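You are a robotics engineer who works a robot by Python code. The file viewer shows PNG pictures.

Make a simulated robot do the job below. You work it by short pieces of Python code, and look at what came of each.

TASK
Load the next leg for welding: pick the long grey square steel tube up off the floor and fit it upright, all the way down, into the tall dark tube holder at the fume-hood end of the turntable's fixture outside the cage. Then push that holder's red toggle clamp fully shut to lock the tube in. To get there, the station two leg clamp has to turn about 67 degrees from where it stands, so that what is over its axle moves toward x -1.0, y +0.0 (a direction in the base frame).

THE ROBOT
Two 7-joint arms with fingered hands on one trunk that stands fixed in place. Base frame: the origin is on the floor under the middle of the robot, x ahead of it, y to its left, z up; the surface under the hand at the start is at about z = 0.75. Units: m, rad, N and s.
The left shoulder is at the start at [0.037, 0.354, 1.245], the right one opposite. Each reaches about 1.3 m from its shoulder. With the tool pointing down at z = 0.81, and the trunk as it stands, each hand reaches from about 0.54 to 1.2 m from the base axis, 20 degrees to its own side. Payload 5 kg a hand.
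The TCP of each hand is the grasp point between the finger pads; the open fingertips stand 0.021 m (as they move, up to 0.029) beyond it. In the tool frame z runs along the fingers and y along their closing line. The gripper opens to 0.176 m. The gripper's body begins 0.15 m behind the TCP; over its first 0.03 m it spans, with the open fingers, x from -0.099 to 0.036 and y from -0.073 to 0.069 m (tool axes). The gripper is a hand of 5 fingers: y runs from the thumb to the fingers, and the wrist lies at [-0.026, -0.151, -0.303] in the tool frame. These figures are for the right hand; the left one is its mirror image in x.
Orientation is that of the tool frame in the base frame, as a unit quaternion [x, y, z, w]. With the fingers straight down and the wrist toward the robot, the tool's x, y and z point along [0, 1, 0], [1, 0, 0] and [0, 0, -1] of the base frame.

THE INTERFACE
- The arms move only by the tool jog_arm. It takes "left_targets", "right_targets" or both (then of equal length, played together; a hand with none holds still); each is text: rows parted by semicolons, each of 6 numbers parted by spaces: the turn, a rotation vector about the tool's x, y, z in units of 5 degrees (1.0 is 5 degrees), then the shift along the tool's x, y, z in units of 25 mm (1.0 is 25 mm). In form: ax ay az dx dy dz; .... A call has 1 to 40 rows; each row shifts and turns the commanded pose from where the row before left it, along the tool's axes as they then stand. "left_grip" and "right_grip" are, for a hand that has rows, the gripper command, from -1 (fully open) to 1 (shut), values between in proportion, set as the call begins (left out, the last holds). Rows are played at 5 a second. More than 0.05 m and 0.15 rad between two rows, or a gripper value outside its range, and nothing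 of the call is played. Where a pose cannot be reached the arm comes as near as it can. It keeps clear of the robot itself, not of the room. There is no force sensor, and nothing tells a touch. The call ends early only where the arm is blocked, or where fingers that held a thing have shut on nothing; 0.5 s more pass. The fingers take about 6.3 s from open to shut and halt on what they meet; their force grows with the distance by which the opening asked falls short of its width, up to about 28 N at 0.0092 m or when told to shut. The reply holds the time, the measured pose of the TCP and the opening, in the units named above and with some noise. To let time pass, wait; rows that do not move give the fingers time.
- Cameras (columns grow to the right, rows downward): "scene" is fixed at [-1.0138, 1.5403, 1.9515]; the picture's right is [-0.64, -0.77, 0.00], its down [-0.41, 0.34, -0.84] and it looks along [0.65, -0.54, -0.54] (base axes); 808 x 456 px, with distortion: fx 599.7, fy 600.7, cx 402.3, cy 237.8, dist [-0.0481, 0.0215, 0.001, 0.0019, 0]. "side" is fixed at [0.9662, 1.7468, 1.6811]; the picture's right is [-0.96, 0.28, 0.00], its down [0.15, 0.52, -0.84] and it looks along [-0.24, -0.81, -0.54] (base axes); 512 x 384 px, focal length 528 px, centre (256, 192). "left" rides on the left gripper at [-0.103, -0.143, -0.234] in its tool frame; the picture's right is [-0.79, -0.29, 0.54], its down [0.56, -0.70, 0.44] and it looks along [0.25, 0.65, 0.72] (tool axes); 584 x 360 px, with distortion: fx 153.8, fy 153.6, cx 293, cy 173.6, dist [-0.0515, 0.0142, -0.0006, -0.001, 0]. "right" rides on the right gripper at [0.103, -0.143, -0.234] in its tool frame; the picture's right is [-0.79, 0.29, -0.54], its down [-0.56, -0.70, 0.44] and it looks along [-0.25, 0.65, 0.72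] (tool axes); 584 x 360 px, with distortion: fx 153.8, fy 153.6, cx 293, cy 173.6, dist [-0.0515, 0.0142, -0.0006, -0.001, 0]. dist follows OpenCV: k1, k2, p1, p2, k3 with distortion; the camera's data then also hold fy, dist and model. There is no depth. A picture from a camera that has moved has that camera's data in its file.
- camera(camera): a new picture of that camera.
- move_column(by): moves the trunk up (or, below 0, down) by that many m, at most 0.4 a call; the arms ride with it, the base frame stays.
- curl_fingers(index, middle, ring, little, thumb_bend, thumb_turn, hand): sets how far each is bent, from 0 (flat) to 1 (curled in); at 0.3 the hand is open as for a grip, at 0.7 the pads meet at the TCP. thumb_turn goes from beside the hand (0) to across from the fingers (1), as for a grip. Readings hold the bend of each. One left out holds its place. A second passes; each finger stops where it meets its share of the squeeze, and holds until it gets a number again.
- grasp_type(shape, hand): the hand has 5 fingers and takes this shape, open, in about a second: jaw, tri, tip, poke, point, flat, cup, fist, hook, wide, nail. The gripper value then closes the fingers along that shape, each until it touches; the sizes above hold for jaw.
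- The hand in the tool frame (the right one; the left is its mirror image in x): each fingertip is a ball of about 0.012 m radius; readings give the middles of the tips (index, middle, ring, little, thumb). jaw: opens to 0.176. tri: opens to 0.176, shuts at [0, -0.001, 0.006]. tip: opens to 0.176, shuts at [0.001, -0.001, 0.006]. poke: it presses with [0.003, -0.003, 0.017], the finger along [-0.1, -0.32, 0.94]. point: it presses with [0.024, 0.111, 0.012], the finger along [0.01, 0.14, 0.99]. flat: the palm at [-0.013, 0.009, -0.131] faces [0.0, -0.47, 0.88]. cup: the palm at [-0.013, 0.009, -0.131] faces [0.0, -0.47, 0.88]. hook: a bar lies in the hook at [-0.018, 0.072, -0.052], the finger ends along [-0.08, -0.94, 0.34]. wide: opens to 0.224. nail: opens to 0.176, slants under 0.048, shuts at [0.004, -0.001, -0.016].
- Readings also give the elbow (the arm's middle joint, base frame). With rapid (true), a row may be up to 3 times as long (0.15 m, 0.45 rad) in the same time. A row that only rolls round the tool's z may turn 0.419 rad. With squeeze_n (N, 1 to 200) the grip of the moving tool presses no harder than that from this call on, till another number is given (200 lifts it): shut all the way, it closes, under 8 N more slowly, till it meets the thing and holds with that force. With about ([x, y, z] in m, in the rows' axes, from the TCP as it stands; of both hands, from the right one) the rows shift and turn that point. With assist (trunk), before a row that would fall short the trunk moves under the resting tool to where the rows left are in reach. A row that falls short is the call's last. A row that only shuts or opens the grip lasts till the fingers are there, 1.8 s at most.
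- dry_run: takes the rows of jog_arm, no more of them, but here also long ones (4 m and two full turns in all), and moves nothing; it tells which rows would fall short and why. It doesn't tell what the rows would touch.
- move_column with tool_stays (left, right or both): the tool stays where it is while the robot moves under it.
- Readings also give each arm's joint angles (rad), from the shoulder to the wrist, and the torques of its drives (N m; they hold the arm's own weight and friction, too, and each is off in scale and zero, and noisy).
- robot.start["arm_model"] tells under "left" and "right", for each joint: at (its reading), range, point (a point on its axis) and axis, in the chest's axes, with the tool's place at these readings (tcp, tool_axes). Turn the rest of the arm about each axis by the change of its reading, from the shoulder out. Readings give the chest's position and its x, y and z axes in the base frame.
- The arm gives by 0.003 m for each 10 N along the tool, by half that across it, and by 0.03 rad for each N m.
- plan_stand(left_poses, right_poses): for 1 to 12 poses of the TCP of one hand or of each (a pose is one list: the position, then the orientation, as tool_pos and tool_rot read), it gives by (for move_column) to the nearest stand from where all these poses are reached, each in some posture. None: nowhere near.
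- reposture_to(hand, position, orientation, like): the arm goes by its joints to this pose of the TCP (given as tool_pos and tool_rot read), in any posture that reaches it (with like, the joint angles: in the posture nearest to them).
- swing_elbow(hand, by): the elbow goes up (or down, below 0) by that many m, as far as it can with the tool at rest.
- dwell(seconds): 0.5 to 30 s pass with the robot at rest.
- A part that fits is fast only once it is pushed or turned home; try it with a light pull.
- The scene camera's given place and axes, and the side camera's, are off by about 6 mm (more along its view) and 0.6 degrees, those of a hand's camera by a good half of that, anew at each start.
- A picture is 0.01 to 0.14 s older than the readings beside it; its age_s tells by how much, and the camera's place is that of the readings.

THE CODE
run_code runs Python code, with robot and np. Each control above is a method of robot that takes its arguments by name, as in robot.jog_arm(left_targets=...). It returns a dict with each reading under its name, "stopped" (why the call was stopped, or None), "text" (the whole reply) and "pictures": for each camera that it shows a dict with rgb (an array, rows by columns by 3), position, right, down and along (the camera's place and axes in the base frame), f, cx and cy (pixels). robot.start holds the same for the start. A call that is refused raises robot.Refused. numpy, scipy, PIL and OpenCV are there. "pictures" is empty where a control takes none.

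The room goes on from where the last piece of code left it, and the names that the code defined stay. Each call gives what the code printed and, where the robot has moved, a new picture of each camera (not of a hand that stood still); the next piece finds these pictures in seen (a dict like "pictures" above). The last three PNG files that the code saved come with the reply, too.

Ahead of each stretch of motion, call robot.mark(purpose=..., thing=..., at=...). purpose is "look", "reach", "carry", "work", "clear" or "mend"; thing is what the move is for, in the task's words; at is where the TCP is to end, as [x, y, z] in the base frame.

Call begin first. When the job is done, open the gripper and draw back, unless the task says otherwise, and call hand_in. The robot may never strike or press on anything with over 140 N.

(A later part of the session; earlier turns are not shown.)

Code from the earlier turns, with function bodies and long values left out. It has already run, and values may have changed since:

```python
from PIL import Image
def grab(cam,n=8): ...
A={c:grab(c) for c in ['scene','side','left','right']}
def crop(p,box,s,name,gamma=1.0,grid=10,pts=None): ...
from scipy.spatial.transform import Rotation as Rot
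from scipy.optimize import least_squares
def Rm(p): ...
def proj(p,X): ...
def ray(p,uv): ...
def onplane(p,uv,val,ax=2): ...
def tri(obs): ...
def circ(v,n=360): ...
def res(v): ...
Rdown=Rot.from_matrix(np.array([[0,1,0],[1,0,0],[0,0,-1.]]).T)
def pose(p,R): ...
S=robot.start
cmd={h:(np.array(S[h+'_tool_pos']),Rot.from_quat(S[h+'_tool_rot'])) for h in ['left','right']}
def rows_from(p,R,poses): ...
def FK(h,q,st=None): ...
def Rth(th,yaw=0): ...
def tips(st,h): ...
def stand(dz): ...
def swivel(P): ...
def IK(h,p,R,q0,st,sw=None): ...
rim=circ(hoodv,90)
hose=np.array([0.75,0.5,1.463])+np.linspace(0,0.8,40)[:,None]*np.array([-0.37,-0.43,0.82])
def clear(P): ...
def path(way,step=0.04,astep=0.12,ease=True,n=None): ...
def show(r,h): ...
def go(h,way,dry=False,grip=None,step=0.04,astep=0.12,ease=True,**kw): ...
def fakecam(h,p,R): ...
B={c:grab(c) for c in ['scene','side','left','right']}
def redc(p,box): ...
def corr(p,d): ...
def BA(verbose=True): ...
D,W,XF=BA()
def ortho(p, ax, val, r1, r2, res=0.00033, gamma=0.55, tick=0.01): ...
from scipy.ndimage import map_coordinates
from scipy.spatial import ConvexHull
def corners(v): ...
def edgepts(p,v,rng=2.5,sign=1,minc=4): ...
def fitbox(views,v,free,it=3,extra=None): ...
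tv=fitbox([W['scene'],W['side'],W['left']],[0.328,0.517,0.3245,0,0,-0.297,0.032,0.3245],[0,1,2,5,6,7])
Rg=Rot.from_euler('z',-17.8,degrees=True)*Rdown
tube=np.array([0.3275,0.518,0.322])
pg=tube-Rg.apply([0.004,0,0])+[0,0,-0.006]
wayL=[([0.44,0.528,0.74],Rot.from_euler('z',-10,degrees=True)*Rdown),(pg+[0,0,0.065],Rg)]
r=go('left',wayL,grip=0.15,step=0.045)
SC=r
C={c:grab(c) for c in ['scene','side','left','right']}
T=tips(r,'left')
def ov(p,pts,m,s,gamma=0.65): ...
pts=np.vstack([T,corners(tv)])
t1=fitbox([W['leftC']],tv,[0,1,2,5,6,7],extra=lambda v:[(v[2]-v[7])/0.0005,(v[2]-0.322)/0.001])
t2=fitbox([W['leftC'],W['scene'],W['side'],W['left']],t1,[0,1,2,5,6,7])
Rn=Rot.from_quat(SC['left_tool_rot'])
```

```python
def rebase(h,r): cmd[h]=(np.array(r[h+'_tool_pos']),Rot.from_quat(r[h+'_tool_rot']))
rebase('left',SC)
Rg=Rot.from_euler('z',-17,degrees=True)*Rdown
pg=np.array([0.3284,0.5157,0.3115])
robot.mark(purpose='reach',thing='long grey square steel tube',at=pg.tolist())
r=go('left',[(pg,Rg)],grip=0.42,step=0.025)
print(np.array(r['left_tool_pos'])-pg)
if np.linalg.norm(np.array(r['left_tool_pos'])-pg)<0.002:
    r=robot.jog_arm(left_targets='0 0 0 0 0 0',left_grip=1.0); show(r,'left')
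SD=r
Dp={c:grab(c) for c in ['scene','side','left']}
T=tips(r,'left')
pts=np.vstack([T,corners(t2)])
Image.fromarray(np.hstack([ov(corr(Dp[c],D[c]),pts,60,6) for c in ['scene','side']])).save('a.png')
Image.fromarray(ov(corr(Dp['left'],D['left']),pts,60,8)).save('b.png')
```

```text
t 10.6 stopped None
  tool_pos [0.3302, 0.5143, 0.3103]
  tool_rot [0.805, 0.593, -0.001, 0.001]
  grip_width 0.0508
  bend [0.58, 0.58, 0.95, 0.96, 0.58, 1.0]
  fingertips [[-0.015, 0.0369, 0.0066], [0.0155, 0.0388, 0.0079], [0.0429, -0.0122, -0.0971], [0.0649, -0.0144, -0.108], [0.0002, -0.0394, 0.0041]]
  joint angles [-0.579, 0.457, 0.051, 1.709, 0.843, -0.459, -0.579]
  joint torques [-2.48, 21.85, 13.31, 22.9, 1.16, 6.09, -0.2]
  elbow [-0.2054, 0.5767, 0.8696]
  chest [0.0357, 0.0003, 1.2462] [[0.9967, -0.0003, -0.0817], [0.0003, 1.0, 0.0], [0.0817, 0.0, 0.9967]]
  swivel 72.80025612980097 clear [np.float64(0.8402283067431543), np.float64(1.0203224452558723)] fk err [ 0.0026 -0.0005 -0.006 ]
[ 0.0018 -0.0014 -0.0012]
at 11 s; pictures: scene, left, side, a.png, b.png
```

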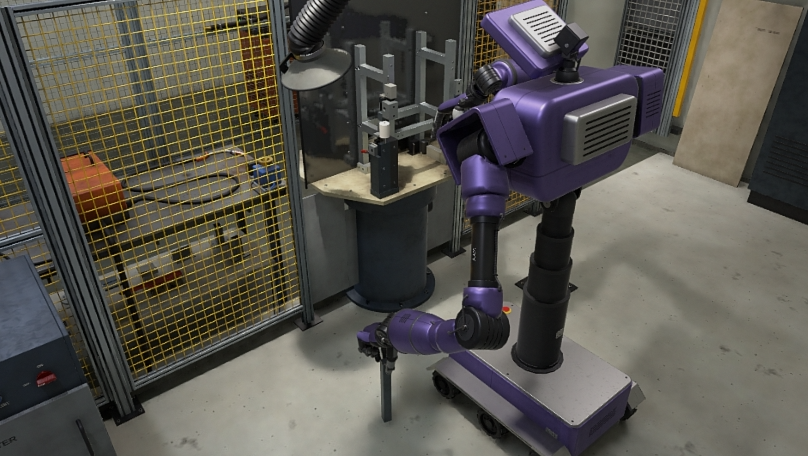

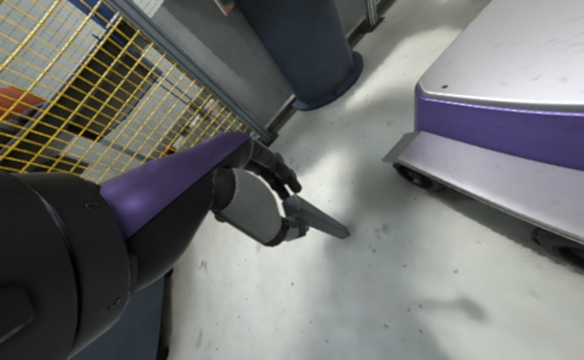

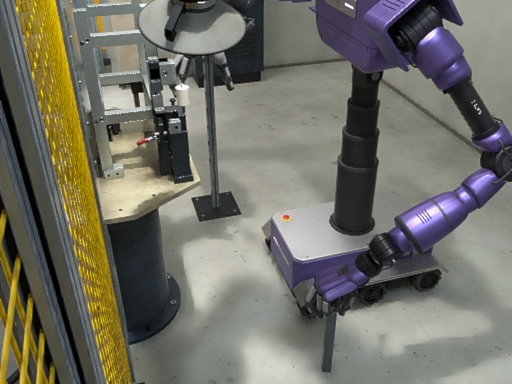

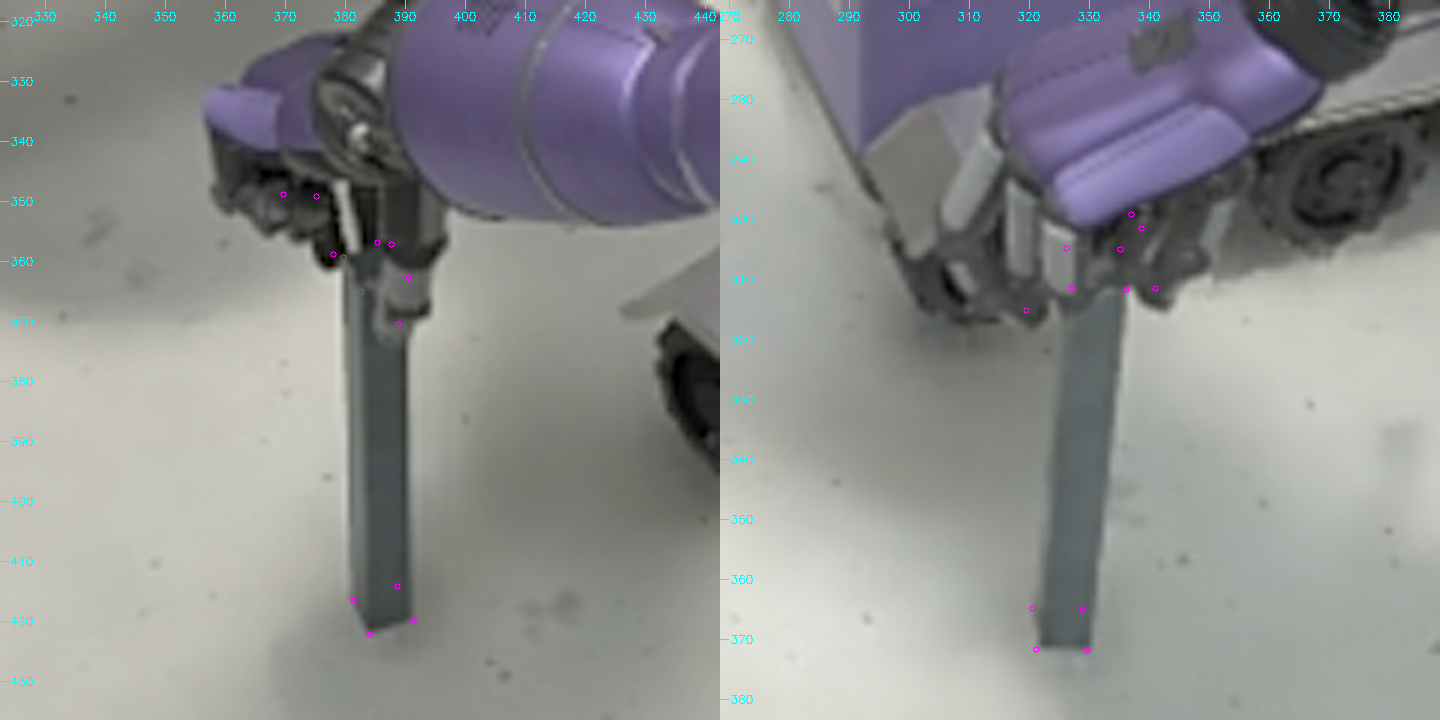

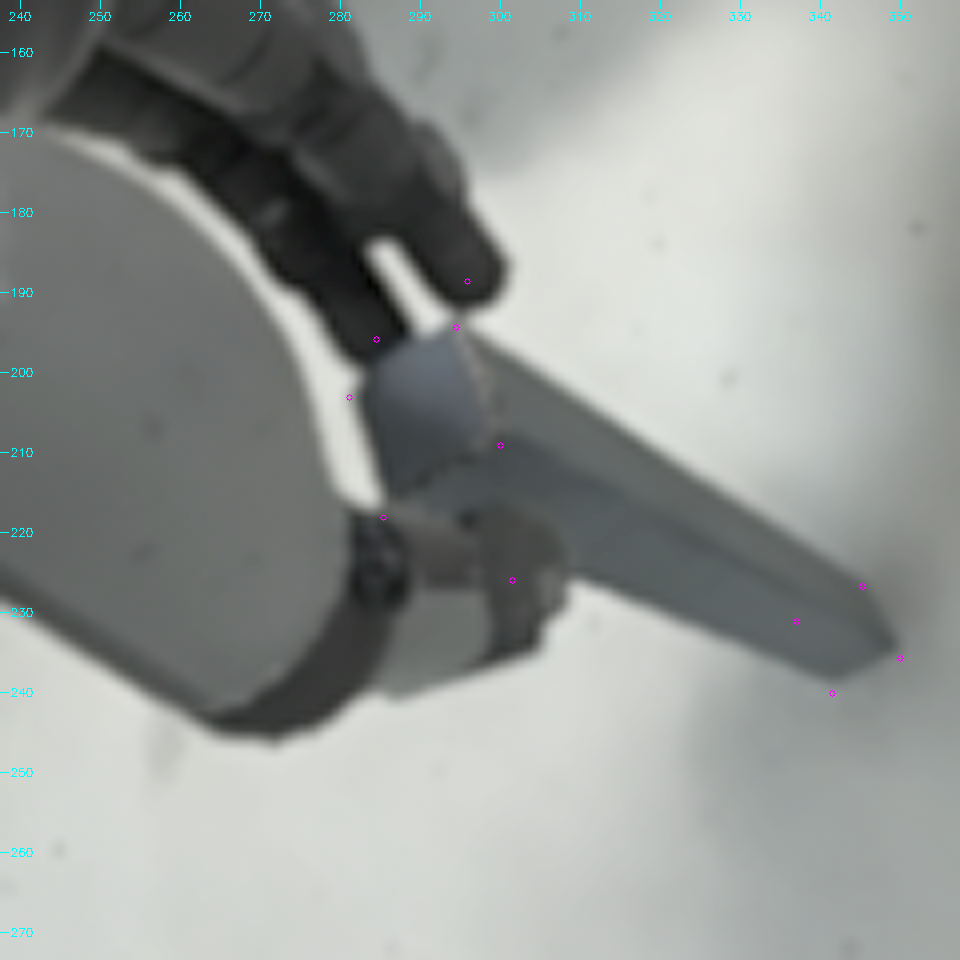

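```python
r=robot.jog_arm(left_targets='0 0 0 0 0 0',left_grip=1.0); show(r,'left'); print(r['text'][:300])
SE=r
E={c:grab(c) for c in ['scene','side','left']}
T=tips(r,'left')
pts=np.vstack([T,corners(t2)])
Image.fromarray(np.hstack([ov(corr(E[c],D[c]),pts,60,6) for c in ['scene','side']])).save('a.png')
Image.fromarray(ov(corr(E['left'],D['left']),pts,60,8)).save('b.png')
```

```text
t 12.3 stopped None
  tool_pos [0.3288, 0.5144, 0.3096]
  tool_rot [0.805, 0.593, -0.001, 0.001]
  grip_width 0.0315
  bend [0.64, 0.65, 0.98, 0.99, 0.62, 1.0]
  fingertips [[-0.0151, 0.0244, 0.0072], [0.0167, 0.0251, 0.0067], [0.0433, -0.0123, -0.1057], [0.0625, -0.0121, -0.1158], [-0.0005, -0.0297, 0.0038]]
  joint angles [-0.579, 0.457, 0.049, 1.707, 0.845, -0.457, -0.581]
  joint torques [-0.78, 21.23, 14.25, 22.68, 1.17, 6.29, 0.05]
  elbow [-0.2045, 0.5784, 0.8647]
  chest [0.0357, 0.0004, 1.2461] [[0.9967, -0.0002, -0.0817], [0.0002, 1.0, -0.0001], [0.0817, 0.0001, 0.9967]]
  swivel 72.9312454033128 clear [np.float64(0.8416378423093379), np.float64(1.0217165359834335)] fk err [ 0.0022  0.0004 -0.0055]
t: 12.3
left_tool_pos: [0.3288, 0.5144, 0.3096]
left_tool_rot: [0.805, 0.593, -0.001, 0.001]
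left_grip_width: 0.0315
left_shape: tri
left_bend: [0.64, 0.65, 0.98, 0.99, 0.62, 1.0]
left_fingertips: [[-0.0151, 0.0244, 0.0072], [0.0167, 0.0251, 0.0067], [0.0433, -0.0123, -0.1057], [0.0625, -0.0121, -0.
at 12 s; pictures: scene, left, side, a.png, b.png
```

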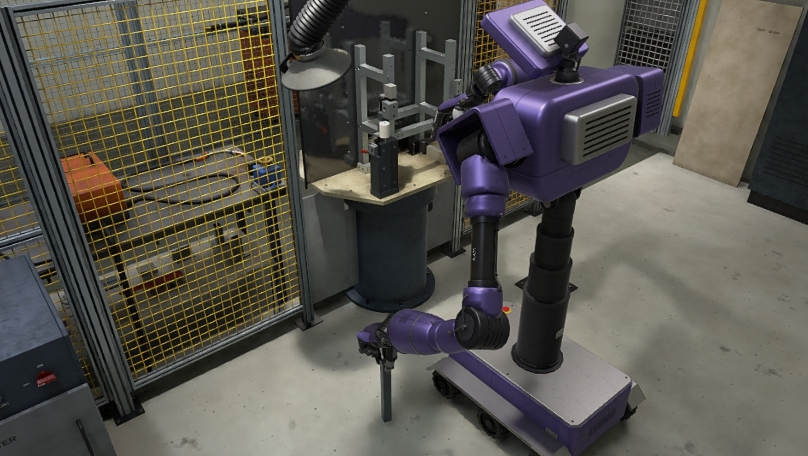

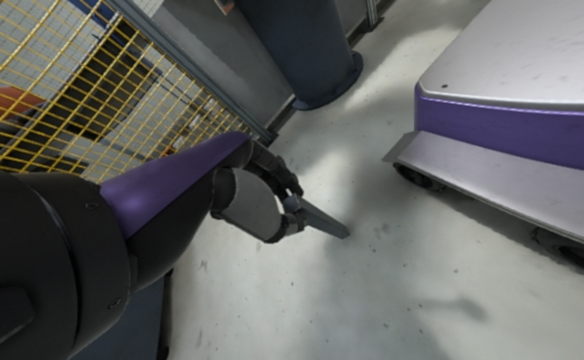

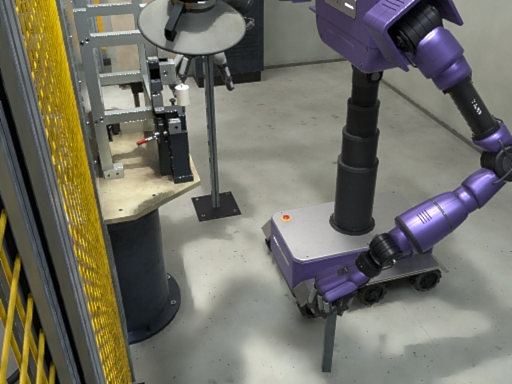

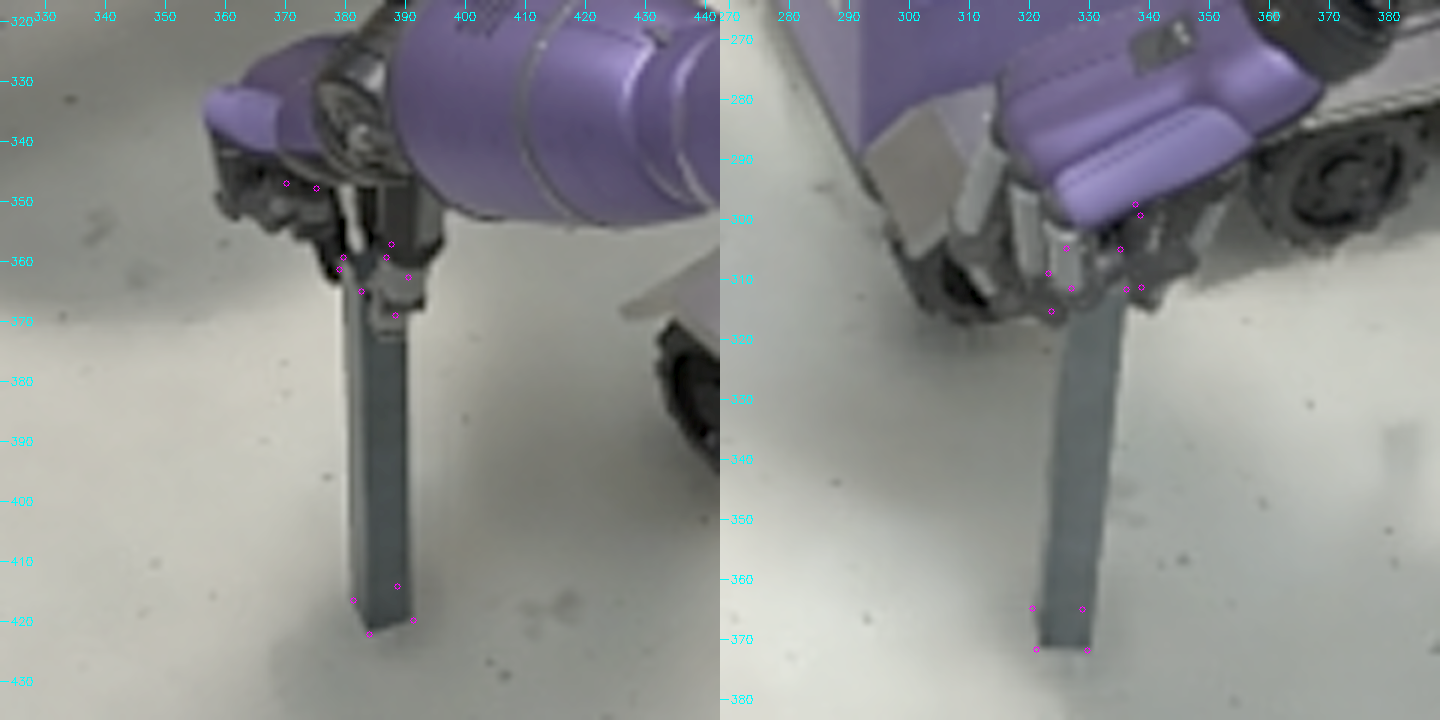

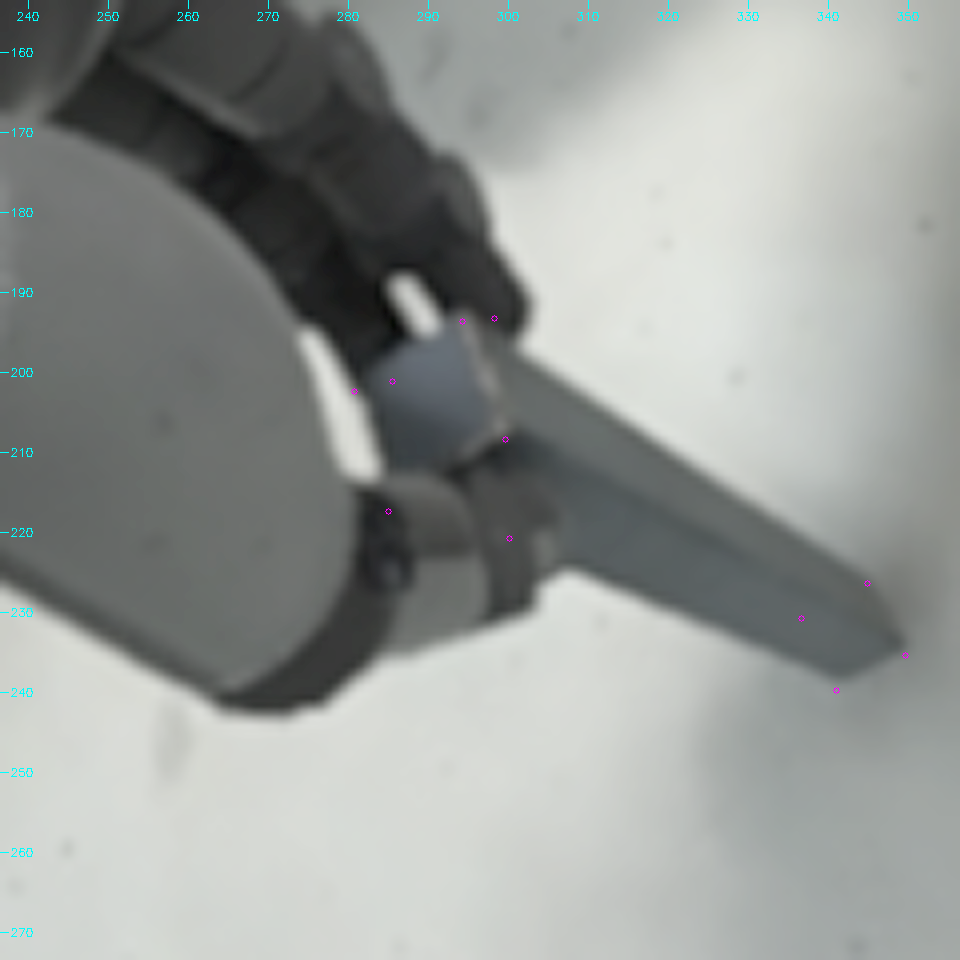

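```python
E['right']=grab('right')
pl=np.array([[0.492,-0.696,z] for z in np.arange(0,1.61,0.2)])
print(tri([(W['side'],np.array((216,205.5))),(W['right'],np.array((274,327))),(W['rightB'],np.array((284,308)))]))
for c in ['scene','side','right']: print(c,proj(corr(E[c],D[c]),pl).round(0).tolist())
crop(E['scene'],(450,0,680,230),4,'a.png',0.6,20,pts=proj(W['scene'],np.vstack([pl,SE['right_elbow']])))
crop(E['side'],(170,0,330,110),7,'b.png',0.6,20,pts=proj(W['side'],np.vstack([pl,SE['right_elbow']])))
c1=crop(E['right'],(250,250,584,360),4,'c.png',0.6,20,pts=proj(W['rightB'],pl[:7]))
c2=crop(A['right'],(250,250,584,360),4,'c.png',0.6,20,pts=proj(W['right'],pl[:7]))
Image.fromarray(np.vstack([c1,c2])).save('c.png')
q=np.array(SE['right_joint angles'])
for dz in [0,0.1,0.2,0.3,0.39]:
    q,e=IK('right',np.array(SE['right_tool_pos']),Rdown,q,stand(dz)); P=FK('right',q,stand(dz))[0]; print(dz,q,P[3],swivel(P),e)
```

```text
(array([ 0.4846, -0.7049,  0.0059]), [array([0. , 0.1]), array([0.1, 0.7]), array([ 0.1, -0.6])])
scene [[544.0, 287.0], [549.0, 256.0], [554.0, 223.0], [559.0, 188.0], [565.0, 150.0], [572.0, 109.0], [578.0, 65.0], [586.0, 18.0], [593.0, -34.0]]
side [[215.0, 208.0], [214.0, 177.0], [212.0, 145.0], [210.0, 110.0], [208.0, 71.0], [205.0, 30.0], [203.0, -15.0], [200.0, -65.0], [197.0, -120.0]]
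right [[283.0, 306.0], [299.0, 312.0], [321.0, 320.0], [354.0, 332.0], [406.0, 353.0], [526.0, 415.0], [2109.0, 1421.0], [12513336.0, 5624235.0], [-42879.0, -11768.0]]
0 [ 1.5025  0.5068 -1.3781  2.2199  0.8942 -1.7853  1.5685] [ 0.4883 -0.5642  1.1898] -80.45005400895784 9.929795342723384e-08
0.1 [ 1.3905  0.5212 -1.498   2.2069  0.7183 -1.6976  1.5974] [ 0.4756 -0.5702  1.2363] -80.86363871380951 1.0908985487533505e-06
0.2 [ 1.2828  0.5231 -1.6069  2.1461  0.5509 -1.5983  1.6242] [ 0.4597 -0.571   1.2862] -81.16071416935404 1.0394122015610095e-06
0.3 [ 1.18    0.5098 -1.6962  2.0411  0.4036 -1.4881  1.6541] [ 0.4422 -0.5652  1.3396] -81.38431518260612 9.519545820527826e-07
0.39 [ 1.0915  0.4828 -1.7578  1.9119  0.2913 -1.3804  1.6863] [ 0.4259 -0.5532  1.3899] -81.57173326531851 8.146441833286855e-07
at 12 s; pictures: a.png, b.png, c.png
```

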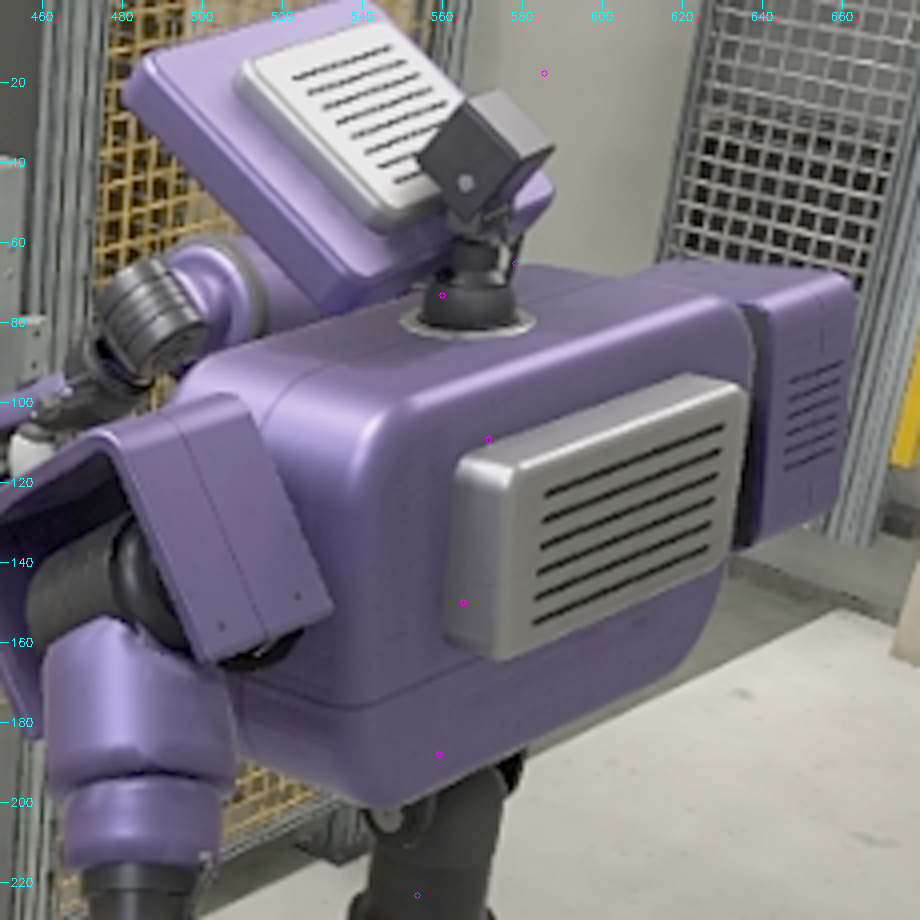

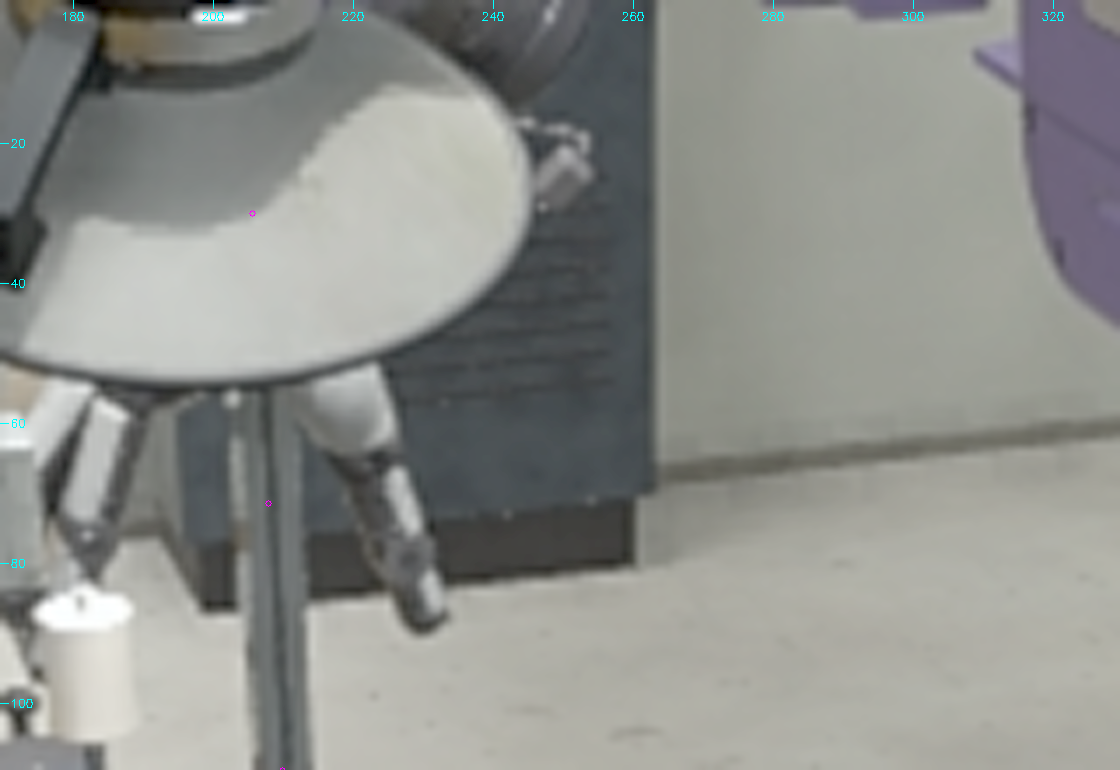

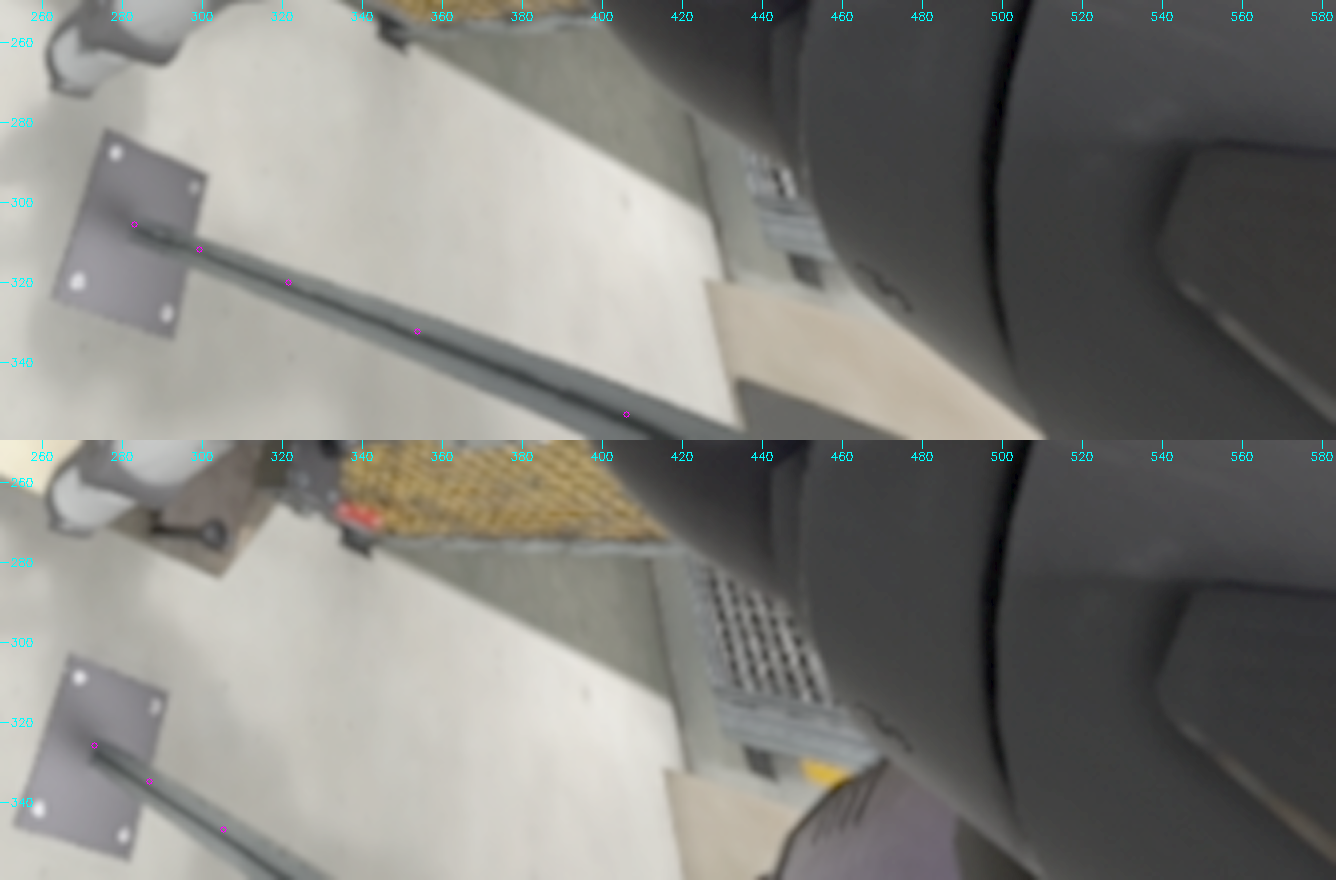

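```python
def sim(h,q,ps,st,every=3):
    for i,(p,R) in enumerate(ps):
        q,e=IK(h,np.array(p),R,q,st); P=FK(h,q,st)[0]
        if i%every==0 or i==len(ps)-1: print(np.round(p,3),np.round(q,2),P[3].round(2),round(swivel(P)),np.round(clear(P),3),round(e,3))
    return q
q=sim('left',np.array(S['left_joint angles']),path([(np.array(S['left_tool_pos']),Rdown)]+wayL,0.045),stand(0),30)
print(SC['left_joint angles'])
for dz in [0.39]:
    ps=path([(pg+[0,0,dz],Rg),([0.50,0.33,1.08],Rot.from_euler('z',-6,degrees=True)*Rdown),([0.63,0.235,1.31],Rdown),([0.787,0.22,1.32],Rdown),([0.787,0.177,1.32],Rdown),([0.787,0.177,1.105],Rdown)])
    sim('left',np.array(SE['left_joint angles']),ps,stand(dz),2)
```

```text
[0.619 0.544 1.06 ] [ 0.62  0.99  0.06  2.24  1.08 -1.88  0.54] [0.21 0.77 1.03] 44 [0.187 0.318] 0.0
[0.326 0.514 0.381] [-0.66  0.35  0.23  1.91  0.83 -0.67 -0.64] [-0.24  0.53  0.87] 65 [0.784 0.965] 0.0
[-0.672, 0.459, 0.14, 1.897, 0.777, -0.565, -0.492]
[0.333 0.51  0.712] [-0.61  0.44  0.08  1.76  0.8  -0.51 -0.54] [-0.21  0.57  1.26] 72 [0.546 0.723] 0.0
[0.354 0.482 0.766] [-0.61  0.36  0.14  1.91  0.65 -0.65 -0.43] [-0.23  0.53  1.25] 59 [0.497 0.673] 0.0
[0.381 0.449 0.83 ] [-0.59  0.28  0.17  2.08  0.52 -0.82 -0.32] [-0.23  0.5   1.23] 45 [0.441 0.614] 0.0
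[0.41  0.417 0.895] [-0.54  0.22  0.16  2.22  0.41 -1.   -0.23] [-0.21  0.47  1.21] 32 [0.391 0.56 ] 0.0
[0.44  0.386 0.959] [-0.45  0.17  0.12  2.33  0.31 -1.18 -0.14] [-0.17  0.45  1.19] 21 [0.347 0.508] 0.0
[0.471 0.356 1.023] [-0.33  0.13  0.07  2.42  0.21 -1.38 -0.07] [-0.12  0.42  1.16] 13 [0.313 0.457] 0.0
[0.504 0.327 1.087] [-0.17  0.09  0.    2.47  0.12 -1.59 -0.01] [-0.04  0.4   1.14] 7 [0.292 0.405] 0.0
[0.531 0.3   1.154] [ 0.01  0.05 -0.07  2.51  0.04 -1.8   0.04] [0.05 0.38 1.13] 3 [0.292 0.355] 0.0
[0.558 0.274 1.222] [ 0.21  0.01 -0.14  2.5  -0.03 -2.    0.07] [0.15 0.35 1.15] 2 [0.309 0.307] 0.0
[0.593 0.248 1.286] [ 0.37 -0.4  -0.03  2.44 -0.42 -2.05 -0.33] [0.21 0.16 1.21] -21 [0.327 0.254] 0.0
[0.66  0.232 1.313] [ 0.51 -0.43 -0.01  2.28 -0.47 -2.01 -0.3 ] [0.26 0.15 1.24] -22 [0.305 0.199] 0.0
[0.737 0.228 1.318] [ 0.62 -0.42  0.05  2.1  -0.44 -1.93 -0.26] [0.31 0.15 1.26] -22 [0.266 0.156] 0.0
[0.787 0.194 1.32 ] [ 0.67 -0.44  0.04  1.95 -0.45 -1.86 -0.2 ] [0.33 0.15 1.28] -22 [0.262 0.17 ] 0.0
[0.787 0.177 1.26 ] [ 0.57 -0.44  0.01  1.93 -0.44 -1.75 -0.16] [0.29 0.14 1.26] -22 [0.243 0.215] 0.0
[0.787 0.177 1.182] [ 0.46 -0.42  0.01  1.9  -0.4  -1.61 -0.14] [0.25 0.15 1.23] -23 [0.199 0.255] 0.0
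[0.787 0.177 1.118] [ 0.39 -0.4   0.02  1.85 -0.38 -1.49 -0.13] [0.22 0.16 1.21] -24 [0.173 0.29 ] 0.0
[0.787 0.177 1.105] [ 0.37 -0.4   0.02  1.84 -0.37 -1.47 -0.12] [0.21 0.16 1.21] -24 [0.17  0.297] 0.0
at 12 s; pictures: none, as the robot has not moved
```

```python
robot.mark(purpose='carry',thing='long grey square steel tube',at=[0.787,0.177,1.105])
r=robot.move_column(by=0.37,tool_stays='right'); show(r,'left'); show(r,'right')
SF=r
F={c:grab(c) for c in ['scene','side','left','right']}
WF={c:corr(F[c],D[c]) for c in F}
def pose_of(r,h): return np.array(r[h+'_tool_pos']),Rot.from_quat(r[h+'_tool_rot'])
pE,RE=pose_of(SE,'left')
inhand=(RE.inv().apply(np.array([0.3275,0.5152,0.322])-pE),RE.inv()*Rot.from_euler('z',-17,degrees=True))
def tubepred(r):
    p,R=pose_of(r,'left'); return np.r_[p+R.apply(inhand[0]),(R*inhand[1]).as_rotvec(),0.032,0.322]
tp=tubepred(r); print(tp)
pts=corners(tp)
Image.fromarray(np.hstack([ov(WF[c],pts,60,6) for c in ['scene','side']])).save('a.png')
Image.fromarray(ov(WF['left'],pts,60,8)).save('b.png')
```

```text
t 18.4 stopped None
  tool_pos [0.3302, 0.5143, 0.681]
  tool_rot [0.805, 0.593, -0.001, 0.001]
  grip_width 0.031
  bend [0.64, 0.65, 1.0, 1.0, 0.62, 1.0]
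  fingertips [[-0.0151, 0.0244, 0.0072], [0.0167, 0.0251, 0.0067], [0.0447, -0.007, -0.1136], [0.0646, -0.0091, -0.1226], [-0.0006, -0.0304, 0.0048]]
  joint angles [-0.613, 0.653, -0.148, 1.7, 0.63, -0.326, -0.164]
  joint torques [1.48, 26.24, 17.18, 24.74, 0.45, 8.72, 0.05]
  elbow [-0.1785, 0.6523, 1.2667]
  chest [0.0227, 0.001, 1.6166] [[0.9999, -0.0001, -0.0141], [0.0001, 1.0, -0.0004], [0.0141, 0.0004, 0.9999]]
  swivel 86.30840245715063 clear [np.float64(0.5652839492270542), np.float64(0.744237510434533)] fk err [ 0.0043 -0.0006 -0.0052]
t 18.4 stopped None
  tool_pos [0.6318, -0.0805, 0.9562]
  tool_rot [0.708, 0.707, 0.0, -0.001]
  grip_width 0.1757
  bend [0.3, 0.3, 0.3, 0.3, 0.3, 0.97]
  fingertips [[0.0105, 0.1, 0.0062], [-0.0191, 0.0994, 0.0073], [-0.0471, 0.1012, 0.0003], [-0.0749, 0.098, -0.0321], [0.0001, -0.1014, 0.0046]]
  joint angles [1.058, 0.48, -1.752, 1.908, 0.318, -1.379, 1.679]
  joint torques [45.28, -4.13, 23.71, 14.88, -5.14, -0.31, 1.14]
  elbow [0.417, -0.5494, 1.3829]
  chest [0.0227, 0.001, 1.6166] [[0.9999, -0.0001, -0.0141], [0.0001, 1.0, -0.0004], [0.0141, 0.0004, 0.9999]]
  swivel -82.59442500324148 clear [np.float64(0.5286201204698052), np.float64(0.6671652618200908)] fk err [ 0.009   0.0009 -0.0093]
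[ 0.3289  0.5151  0.6934 -0.      0.     -0.2967  0.032   0.322 ]
at 18 s; pictures: scene, left, side, a.png, b.png
```

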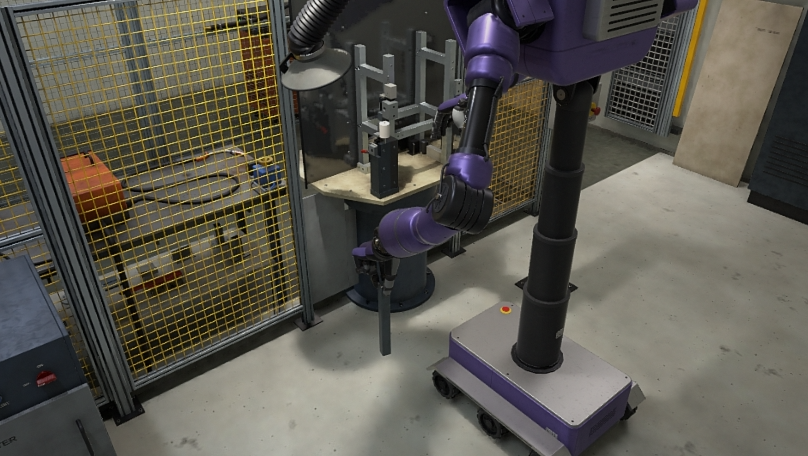

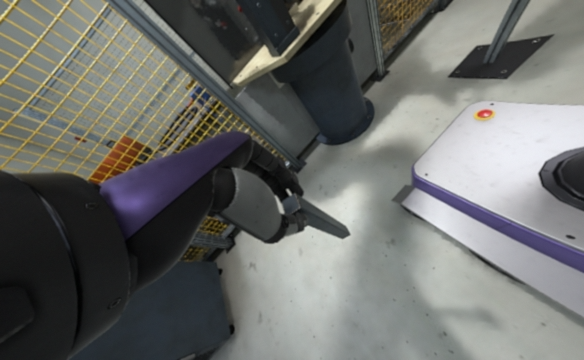

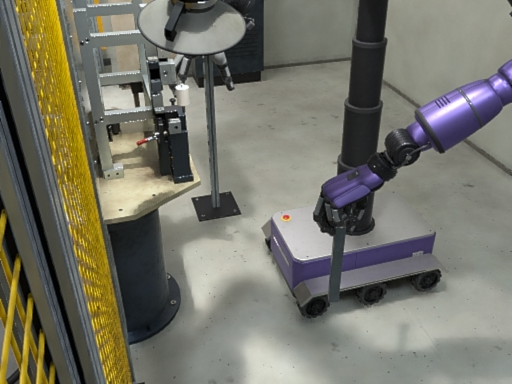

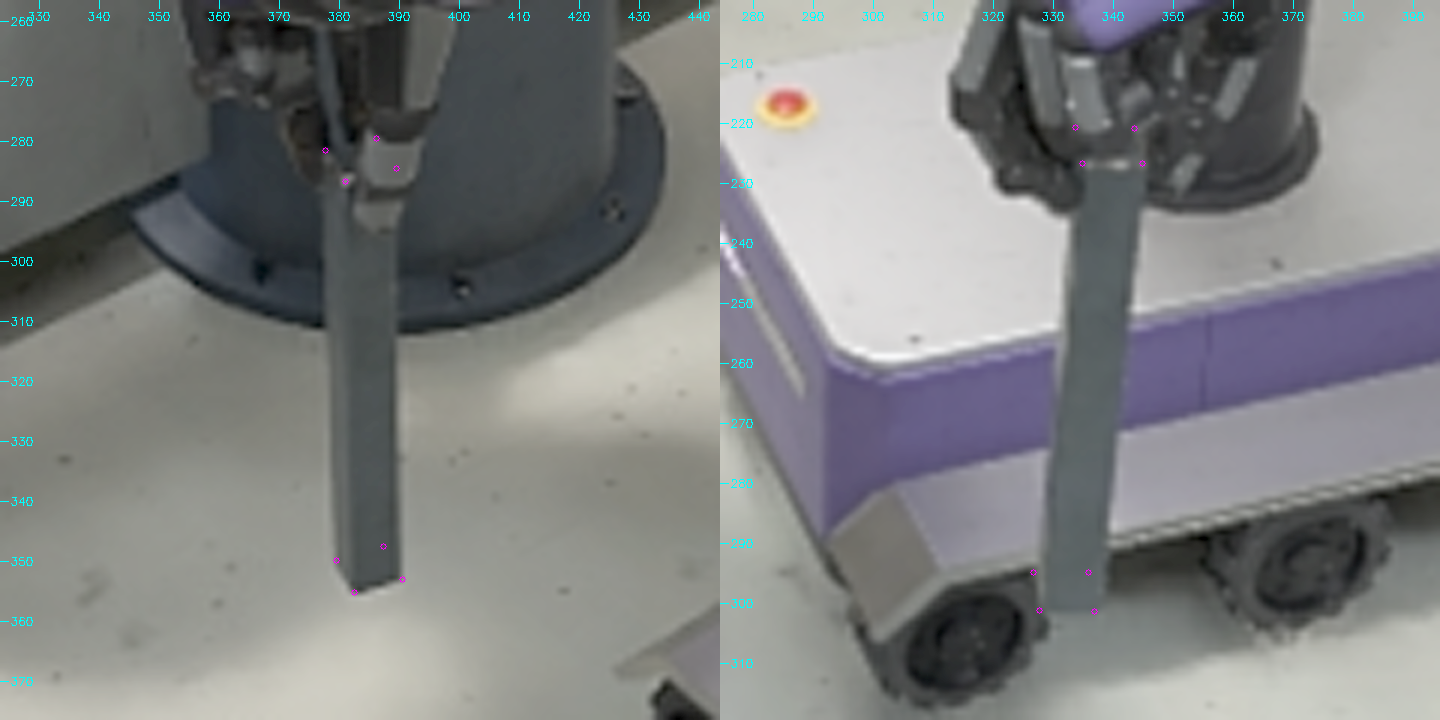

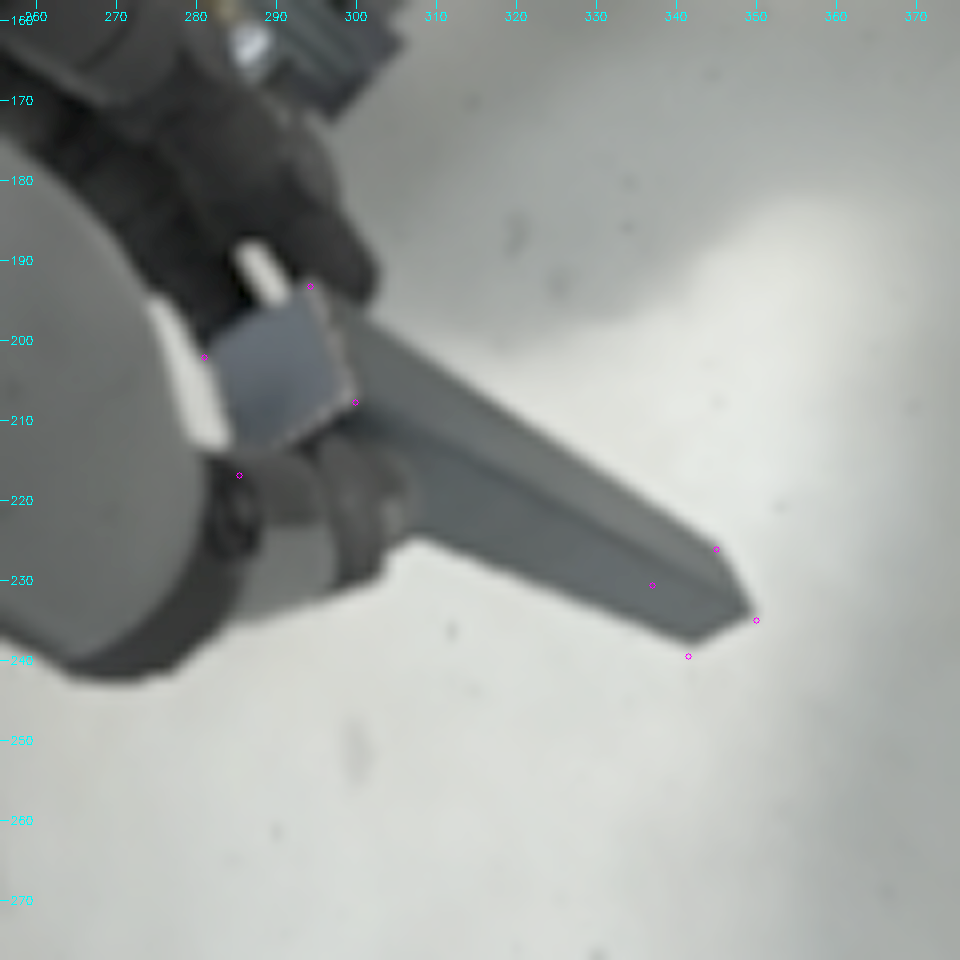

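```python
# crude left-hand model: spheres (tool frame)
HS=[]
for x in [-0.02,0.01,0.04,0.075]:
    for t in np.linspace(0,1,6):
        a=np.array([x,0.055,-0.125]); b=np.array([0.026+(x-0.026)*0.6,-0.075,-0.215]); HS.append((a+t*(b-a),0.028))
for x in [-0.015,0.015]:
    HS+=[(np.array([x,0.08,-0.05]),0.018),(np.array([x,0.055,-0.012]),0.014)]
for x in [0.045,0.07]: HS+=[(np.array([x,0.04,-0.05]),0.018),(np.array([x,0.0,-0.06]),0.016)]
HS+=[(np.array([0.026,-0.11,-0.25]),0.045),(np.array([0.026,-0.151,-0.303]),0.06),(np.array([-0.103,-0.143,-0.234]),0.025)]
HP=np.array([h[0] for h in HS]); HR=np.array([h[1] for h in HS])
def handclear(p,R):
    Q=R.apply(HP)+p
    return [round(float((np.linalg.norm(Q[:,None]-o[None],axis=2).min(1)-HR).min()-k),3) for o,k in((rim,0),(hose,0.065),(np.array([F['right']['position'],[0.47,-0.11,1.27]]),0.04))]
def sim(h,q,ps,st,every=3):
    for i,(p,R) in enumerate(ps):
        q,e=IK(h,np.array(p),R,q,st); P=FK(h,q,st)[0]
        if i%every==0 or i==len(ps)-1: print(np.round(p,3),np.round(q,2),P[3].round(2),round(swivel(P)),np.round(clear(P),3),handclear(p,R),round(e,3))
    return q
print(handclear(np.array(S['left_tool_pos']),Rdown))
rebase('left',SF)
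def Rz(a): return Rot.from_euler('z',a,degrees=True)
way1=[([0.53,0.36,0.98],Rz(-8)*Rdown),([0.60,0.215,1.20],Rz(-2)*Rdown),([0.64,0.195,1.275],Rdown)]
ps=go('left',way1,dry=True,step=0.035)
q=sim('left',np.array(SF['left_joint angles']),ps,SF,2)
way2=[([0.73,0.197,1.305],Rth(-5)),([0.787,0.19,1.31],Rth(-4)),([0.787,0.177,1.31],Rdown),([0.787,0.177,1.105],Rdown)]
q=sim('left',q,path([way1[-1]]+way2,0.02),SF,2)
crop(A['side'],(195,0,345,160),6,'a.png',0.6,pts=proj(W['side'],Rdown.apply(HP)+S['left_tool_pos']))
```

```text
[0.051, 0.166, 0.371]
24 every row is in reach
left fingertips at the last pose, as now bent (base frame): [[0.664, 0.18, 1.268], [0.664, 0.211, 1.269], [0.631, 0.239, 1.389], [0.63, 0.26, 1.398], [0.609, 0.195, 1.27]]
[0.337 0.511 0.689] [-0.63  0.65 -0.13  1.73  0.62 -0.37 -0.15] [-0.18  0.65  1.27] 85 [0.555 0.734] [0.489, 0.603, 0.53] 0.0
[0.373 0.492 0.73 ] [-0.61  0.61 -0.07  1.84  0.55 -0.51 -0.09] [-0.18  0.64  1.26] 74 [0.502 0.68 ] [0.435, 0.549, 0.481] 0.0
[0.412 0.468 0.781] [-0.57  0.56 -0.03  1.95  0.48 -0.67 -0.03] [-0.17  0.62  1.24] 61 [0.44  0.617] [0.373, 0.486, 0.418] 0.0
[0.449 0.442 0.832] [-0.5   0.52 -0.03  2.05  0.41 -0.83  0.04] [-0.15  0.6   1.22] 51 [0.381 0.557] [0.314, 0.426, 0.358] 0.0
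[0.482 0.414 0.885] [-0.42  0.48 -0.04  2.13  0.35 -1.    0.11] [-0.12  0.58  1.2 ] 42 [0.329 0.503] [0.261, 0.371, 0.3] 0.0
[0.511 0.383 0.939] [-0.32  0.44 -0.07  2.21  0.3  -1.17  0.17] [-0.08  0.57  1.18] 34 [0.285 0.455] [0.215, 0.322, 0.249] 0.0
[0.536 0.351 0.995] [-0.21  0.4  -0.12  2.28  0.25 -1.34  0.22] [-0.04  0.54  1.16] 28 [0.254 0.415] [0.177, 0.282, 0.206] 0.0
[0.554 0.313 1.049] [-0.09  0.34 -0.18  2.33  0.18 -1.52  0.27] [0.02 0.51 1.14] 22 [0.245 0.384] [0.138, 0.244, 0.175] 0.0
[0.568 0.272 1.102] [ 0.03  0.27 -0.26  2.36  0.11 -1.69  0.31] [0.08 0.48 1.13] 17 [0.253 0.358] [0.11, 0.215, 0.163] 0.0
[0.584 0.235 1.157] [ 0.18  0.19 -0.33  2.37  0.05 -1.85  0.35] [0.15 0.44 1.14] 14 [0.273 0.332] [0.087, 0.192, 0.175] 0.0
[0.607 0.209 1.216] [ 0.33  0.12 -0.36  2.34  0.01 -2.    0.37] [0.22 0.4  1.16] 13 [0.286 0.297] [0.062, 0.167, 0.193] 0.0
[0.634 0.197 1.265] [ 0.59  0.33 -0.55  2.29  0.28 -2.05  0.72] [0.32 0.5  1.23] 31 [0.247 0.26 ] [0.052, 0.131, 0.218] 0.0
[0.64  0.195 1.275] [ 0.64  0.35 -0.58  2.28  0.33 -2.05  0.77] [0.33 0.51 1.25] 34 [0.238 0.253] [0.053, 0.124, 0.224] 0.0
[0.646 0.195 1.278] [ 0.65  0.35 -0.59  2.26  0.33 -2.05  0.77] [0.34 0.51 1.26] 34 [0.234 0.248] [0.052, 0.12, 0.23] 0.0
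[0.676 0.197 1.291] [ 0.71  0.34 -0.6   2.19  0.33 -2.04  0.74] [0.36 0.5  1.27] 35 [0.215 0.229] [0.053, 0.101, 0.258] 0.0
[0.714 0.197 1.302] [ 0.78  0.32 -0.62  2.09  0.32 -2.03  0.7 ] [0.38 0.49 1.3 ] 36 [0.194 0.213] [0.063, 0.087, 0.27] 0.0
[0.752 0.196 1.307] [ 0.82  0.31 -0.62  1.99  0.32 -1.98  0.67] [0.4  0.49 1.31] 36 [0.177 0.2  ] [0.068, 0.077, 0.285] 0.0
[0.787 0.187 1.31 ] [ 0.85  0.28 -0.61  1.9   0.33 -1.92  0.65] [0.41 0.47 1.32] 35 [0.164 0.19 ] [0.078, 0.073, 0.303] 0.0
[0.787 0.177 1.282] [ 0.79  0.29 -0.59  1.91  0.33 -1.86  0.67] [0.39 0.48 1.3 ] 34 [0.163 0.201] [0.082, 0.082, 0.288] 0.0
[0.787 0.177 1.243] [ 0.74  0.3  -0.61  1.9   0.31 -1.8   0.68] [0.37 0.48 1.28] 35 [0.16  0.222] [0.075, 0.101, 0.262] 0.0
[0.787 0.177 1.203] [ 0.69  0.31 -0.63  1.89  0.28 -1.73  0.69] [0.36 0.49 1.26] 35 [0.157 0.242] [0.076, 0.121, 0.233] 0.0
[0.787 0.177 1.164] [ 0.65  0.32 -0.64  1.86  0.26 -1.67  0.69] [0.34 0.49 1.25] 35 [0.153 0.263] [0.084, 0.142, 0.201] 0.0
[0.787 0.177 1.125] [ 0.61  0.33 -0.66  1.84  0.23 -1.6   0.7 ] [0.32 0.49 1.24] 36 [0.152 0.284] [0.097, 0.162, 0.171] 0.0
[0.787 0.177 1.105] [ 0.59  0.33 -0.67  1.82  0.22 -1.56  0.7 ] [0.31 0.5  1.23] 36 [0.153 0.294] [0.104, 0.173, 0.158] 0.0
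at 18 s; pictures: scene, side, a.png
```

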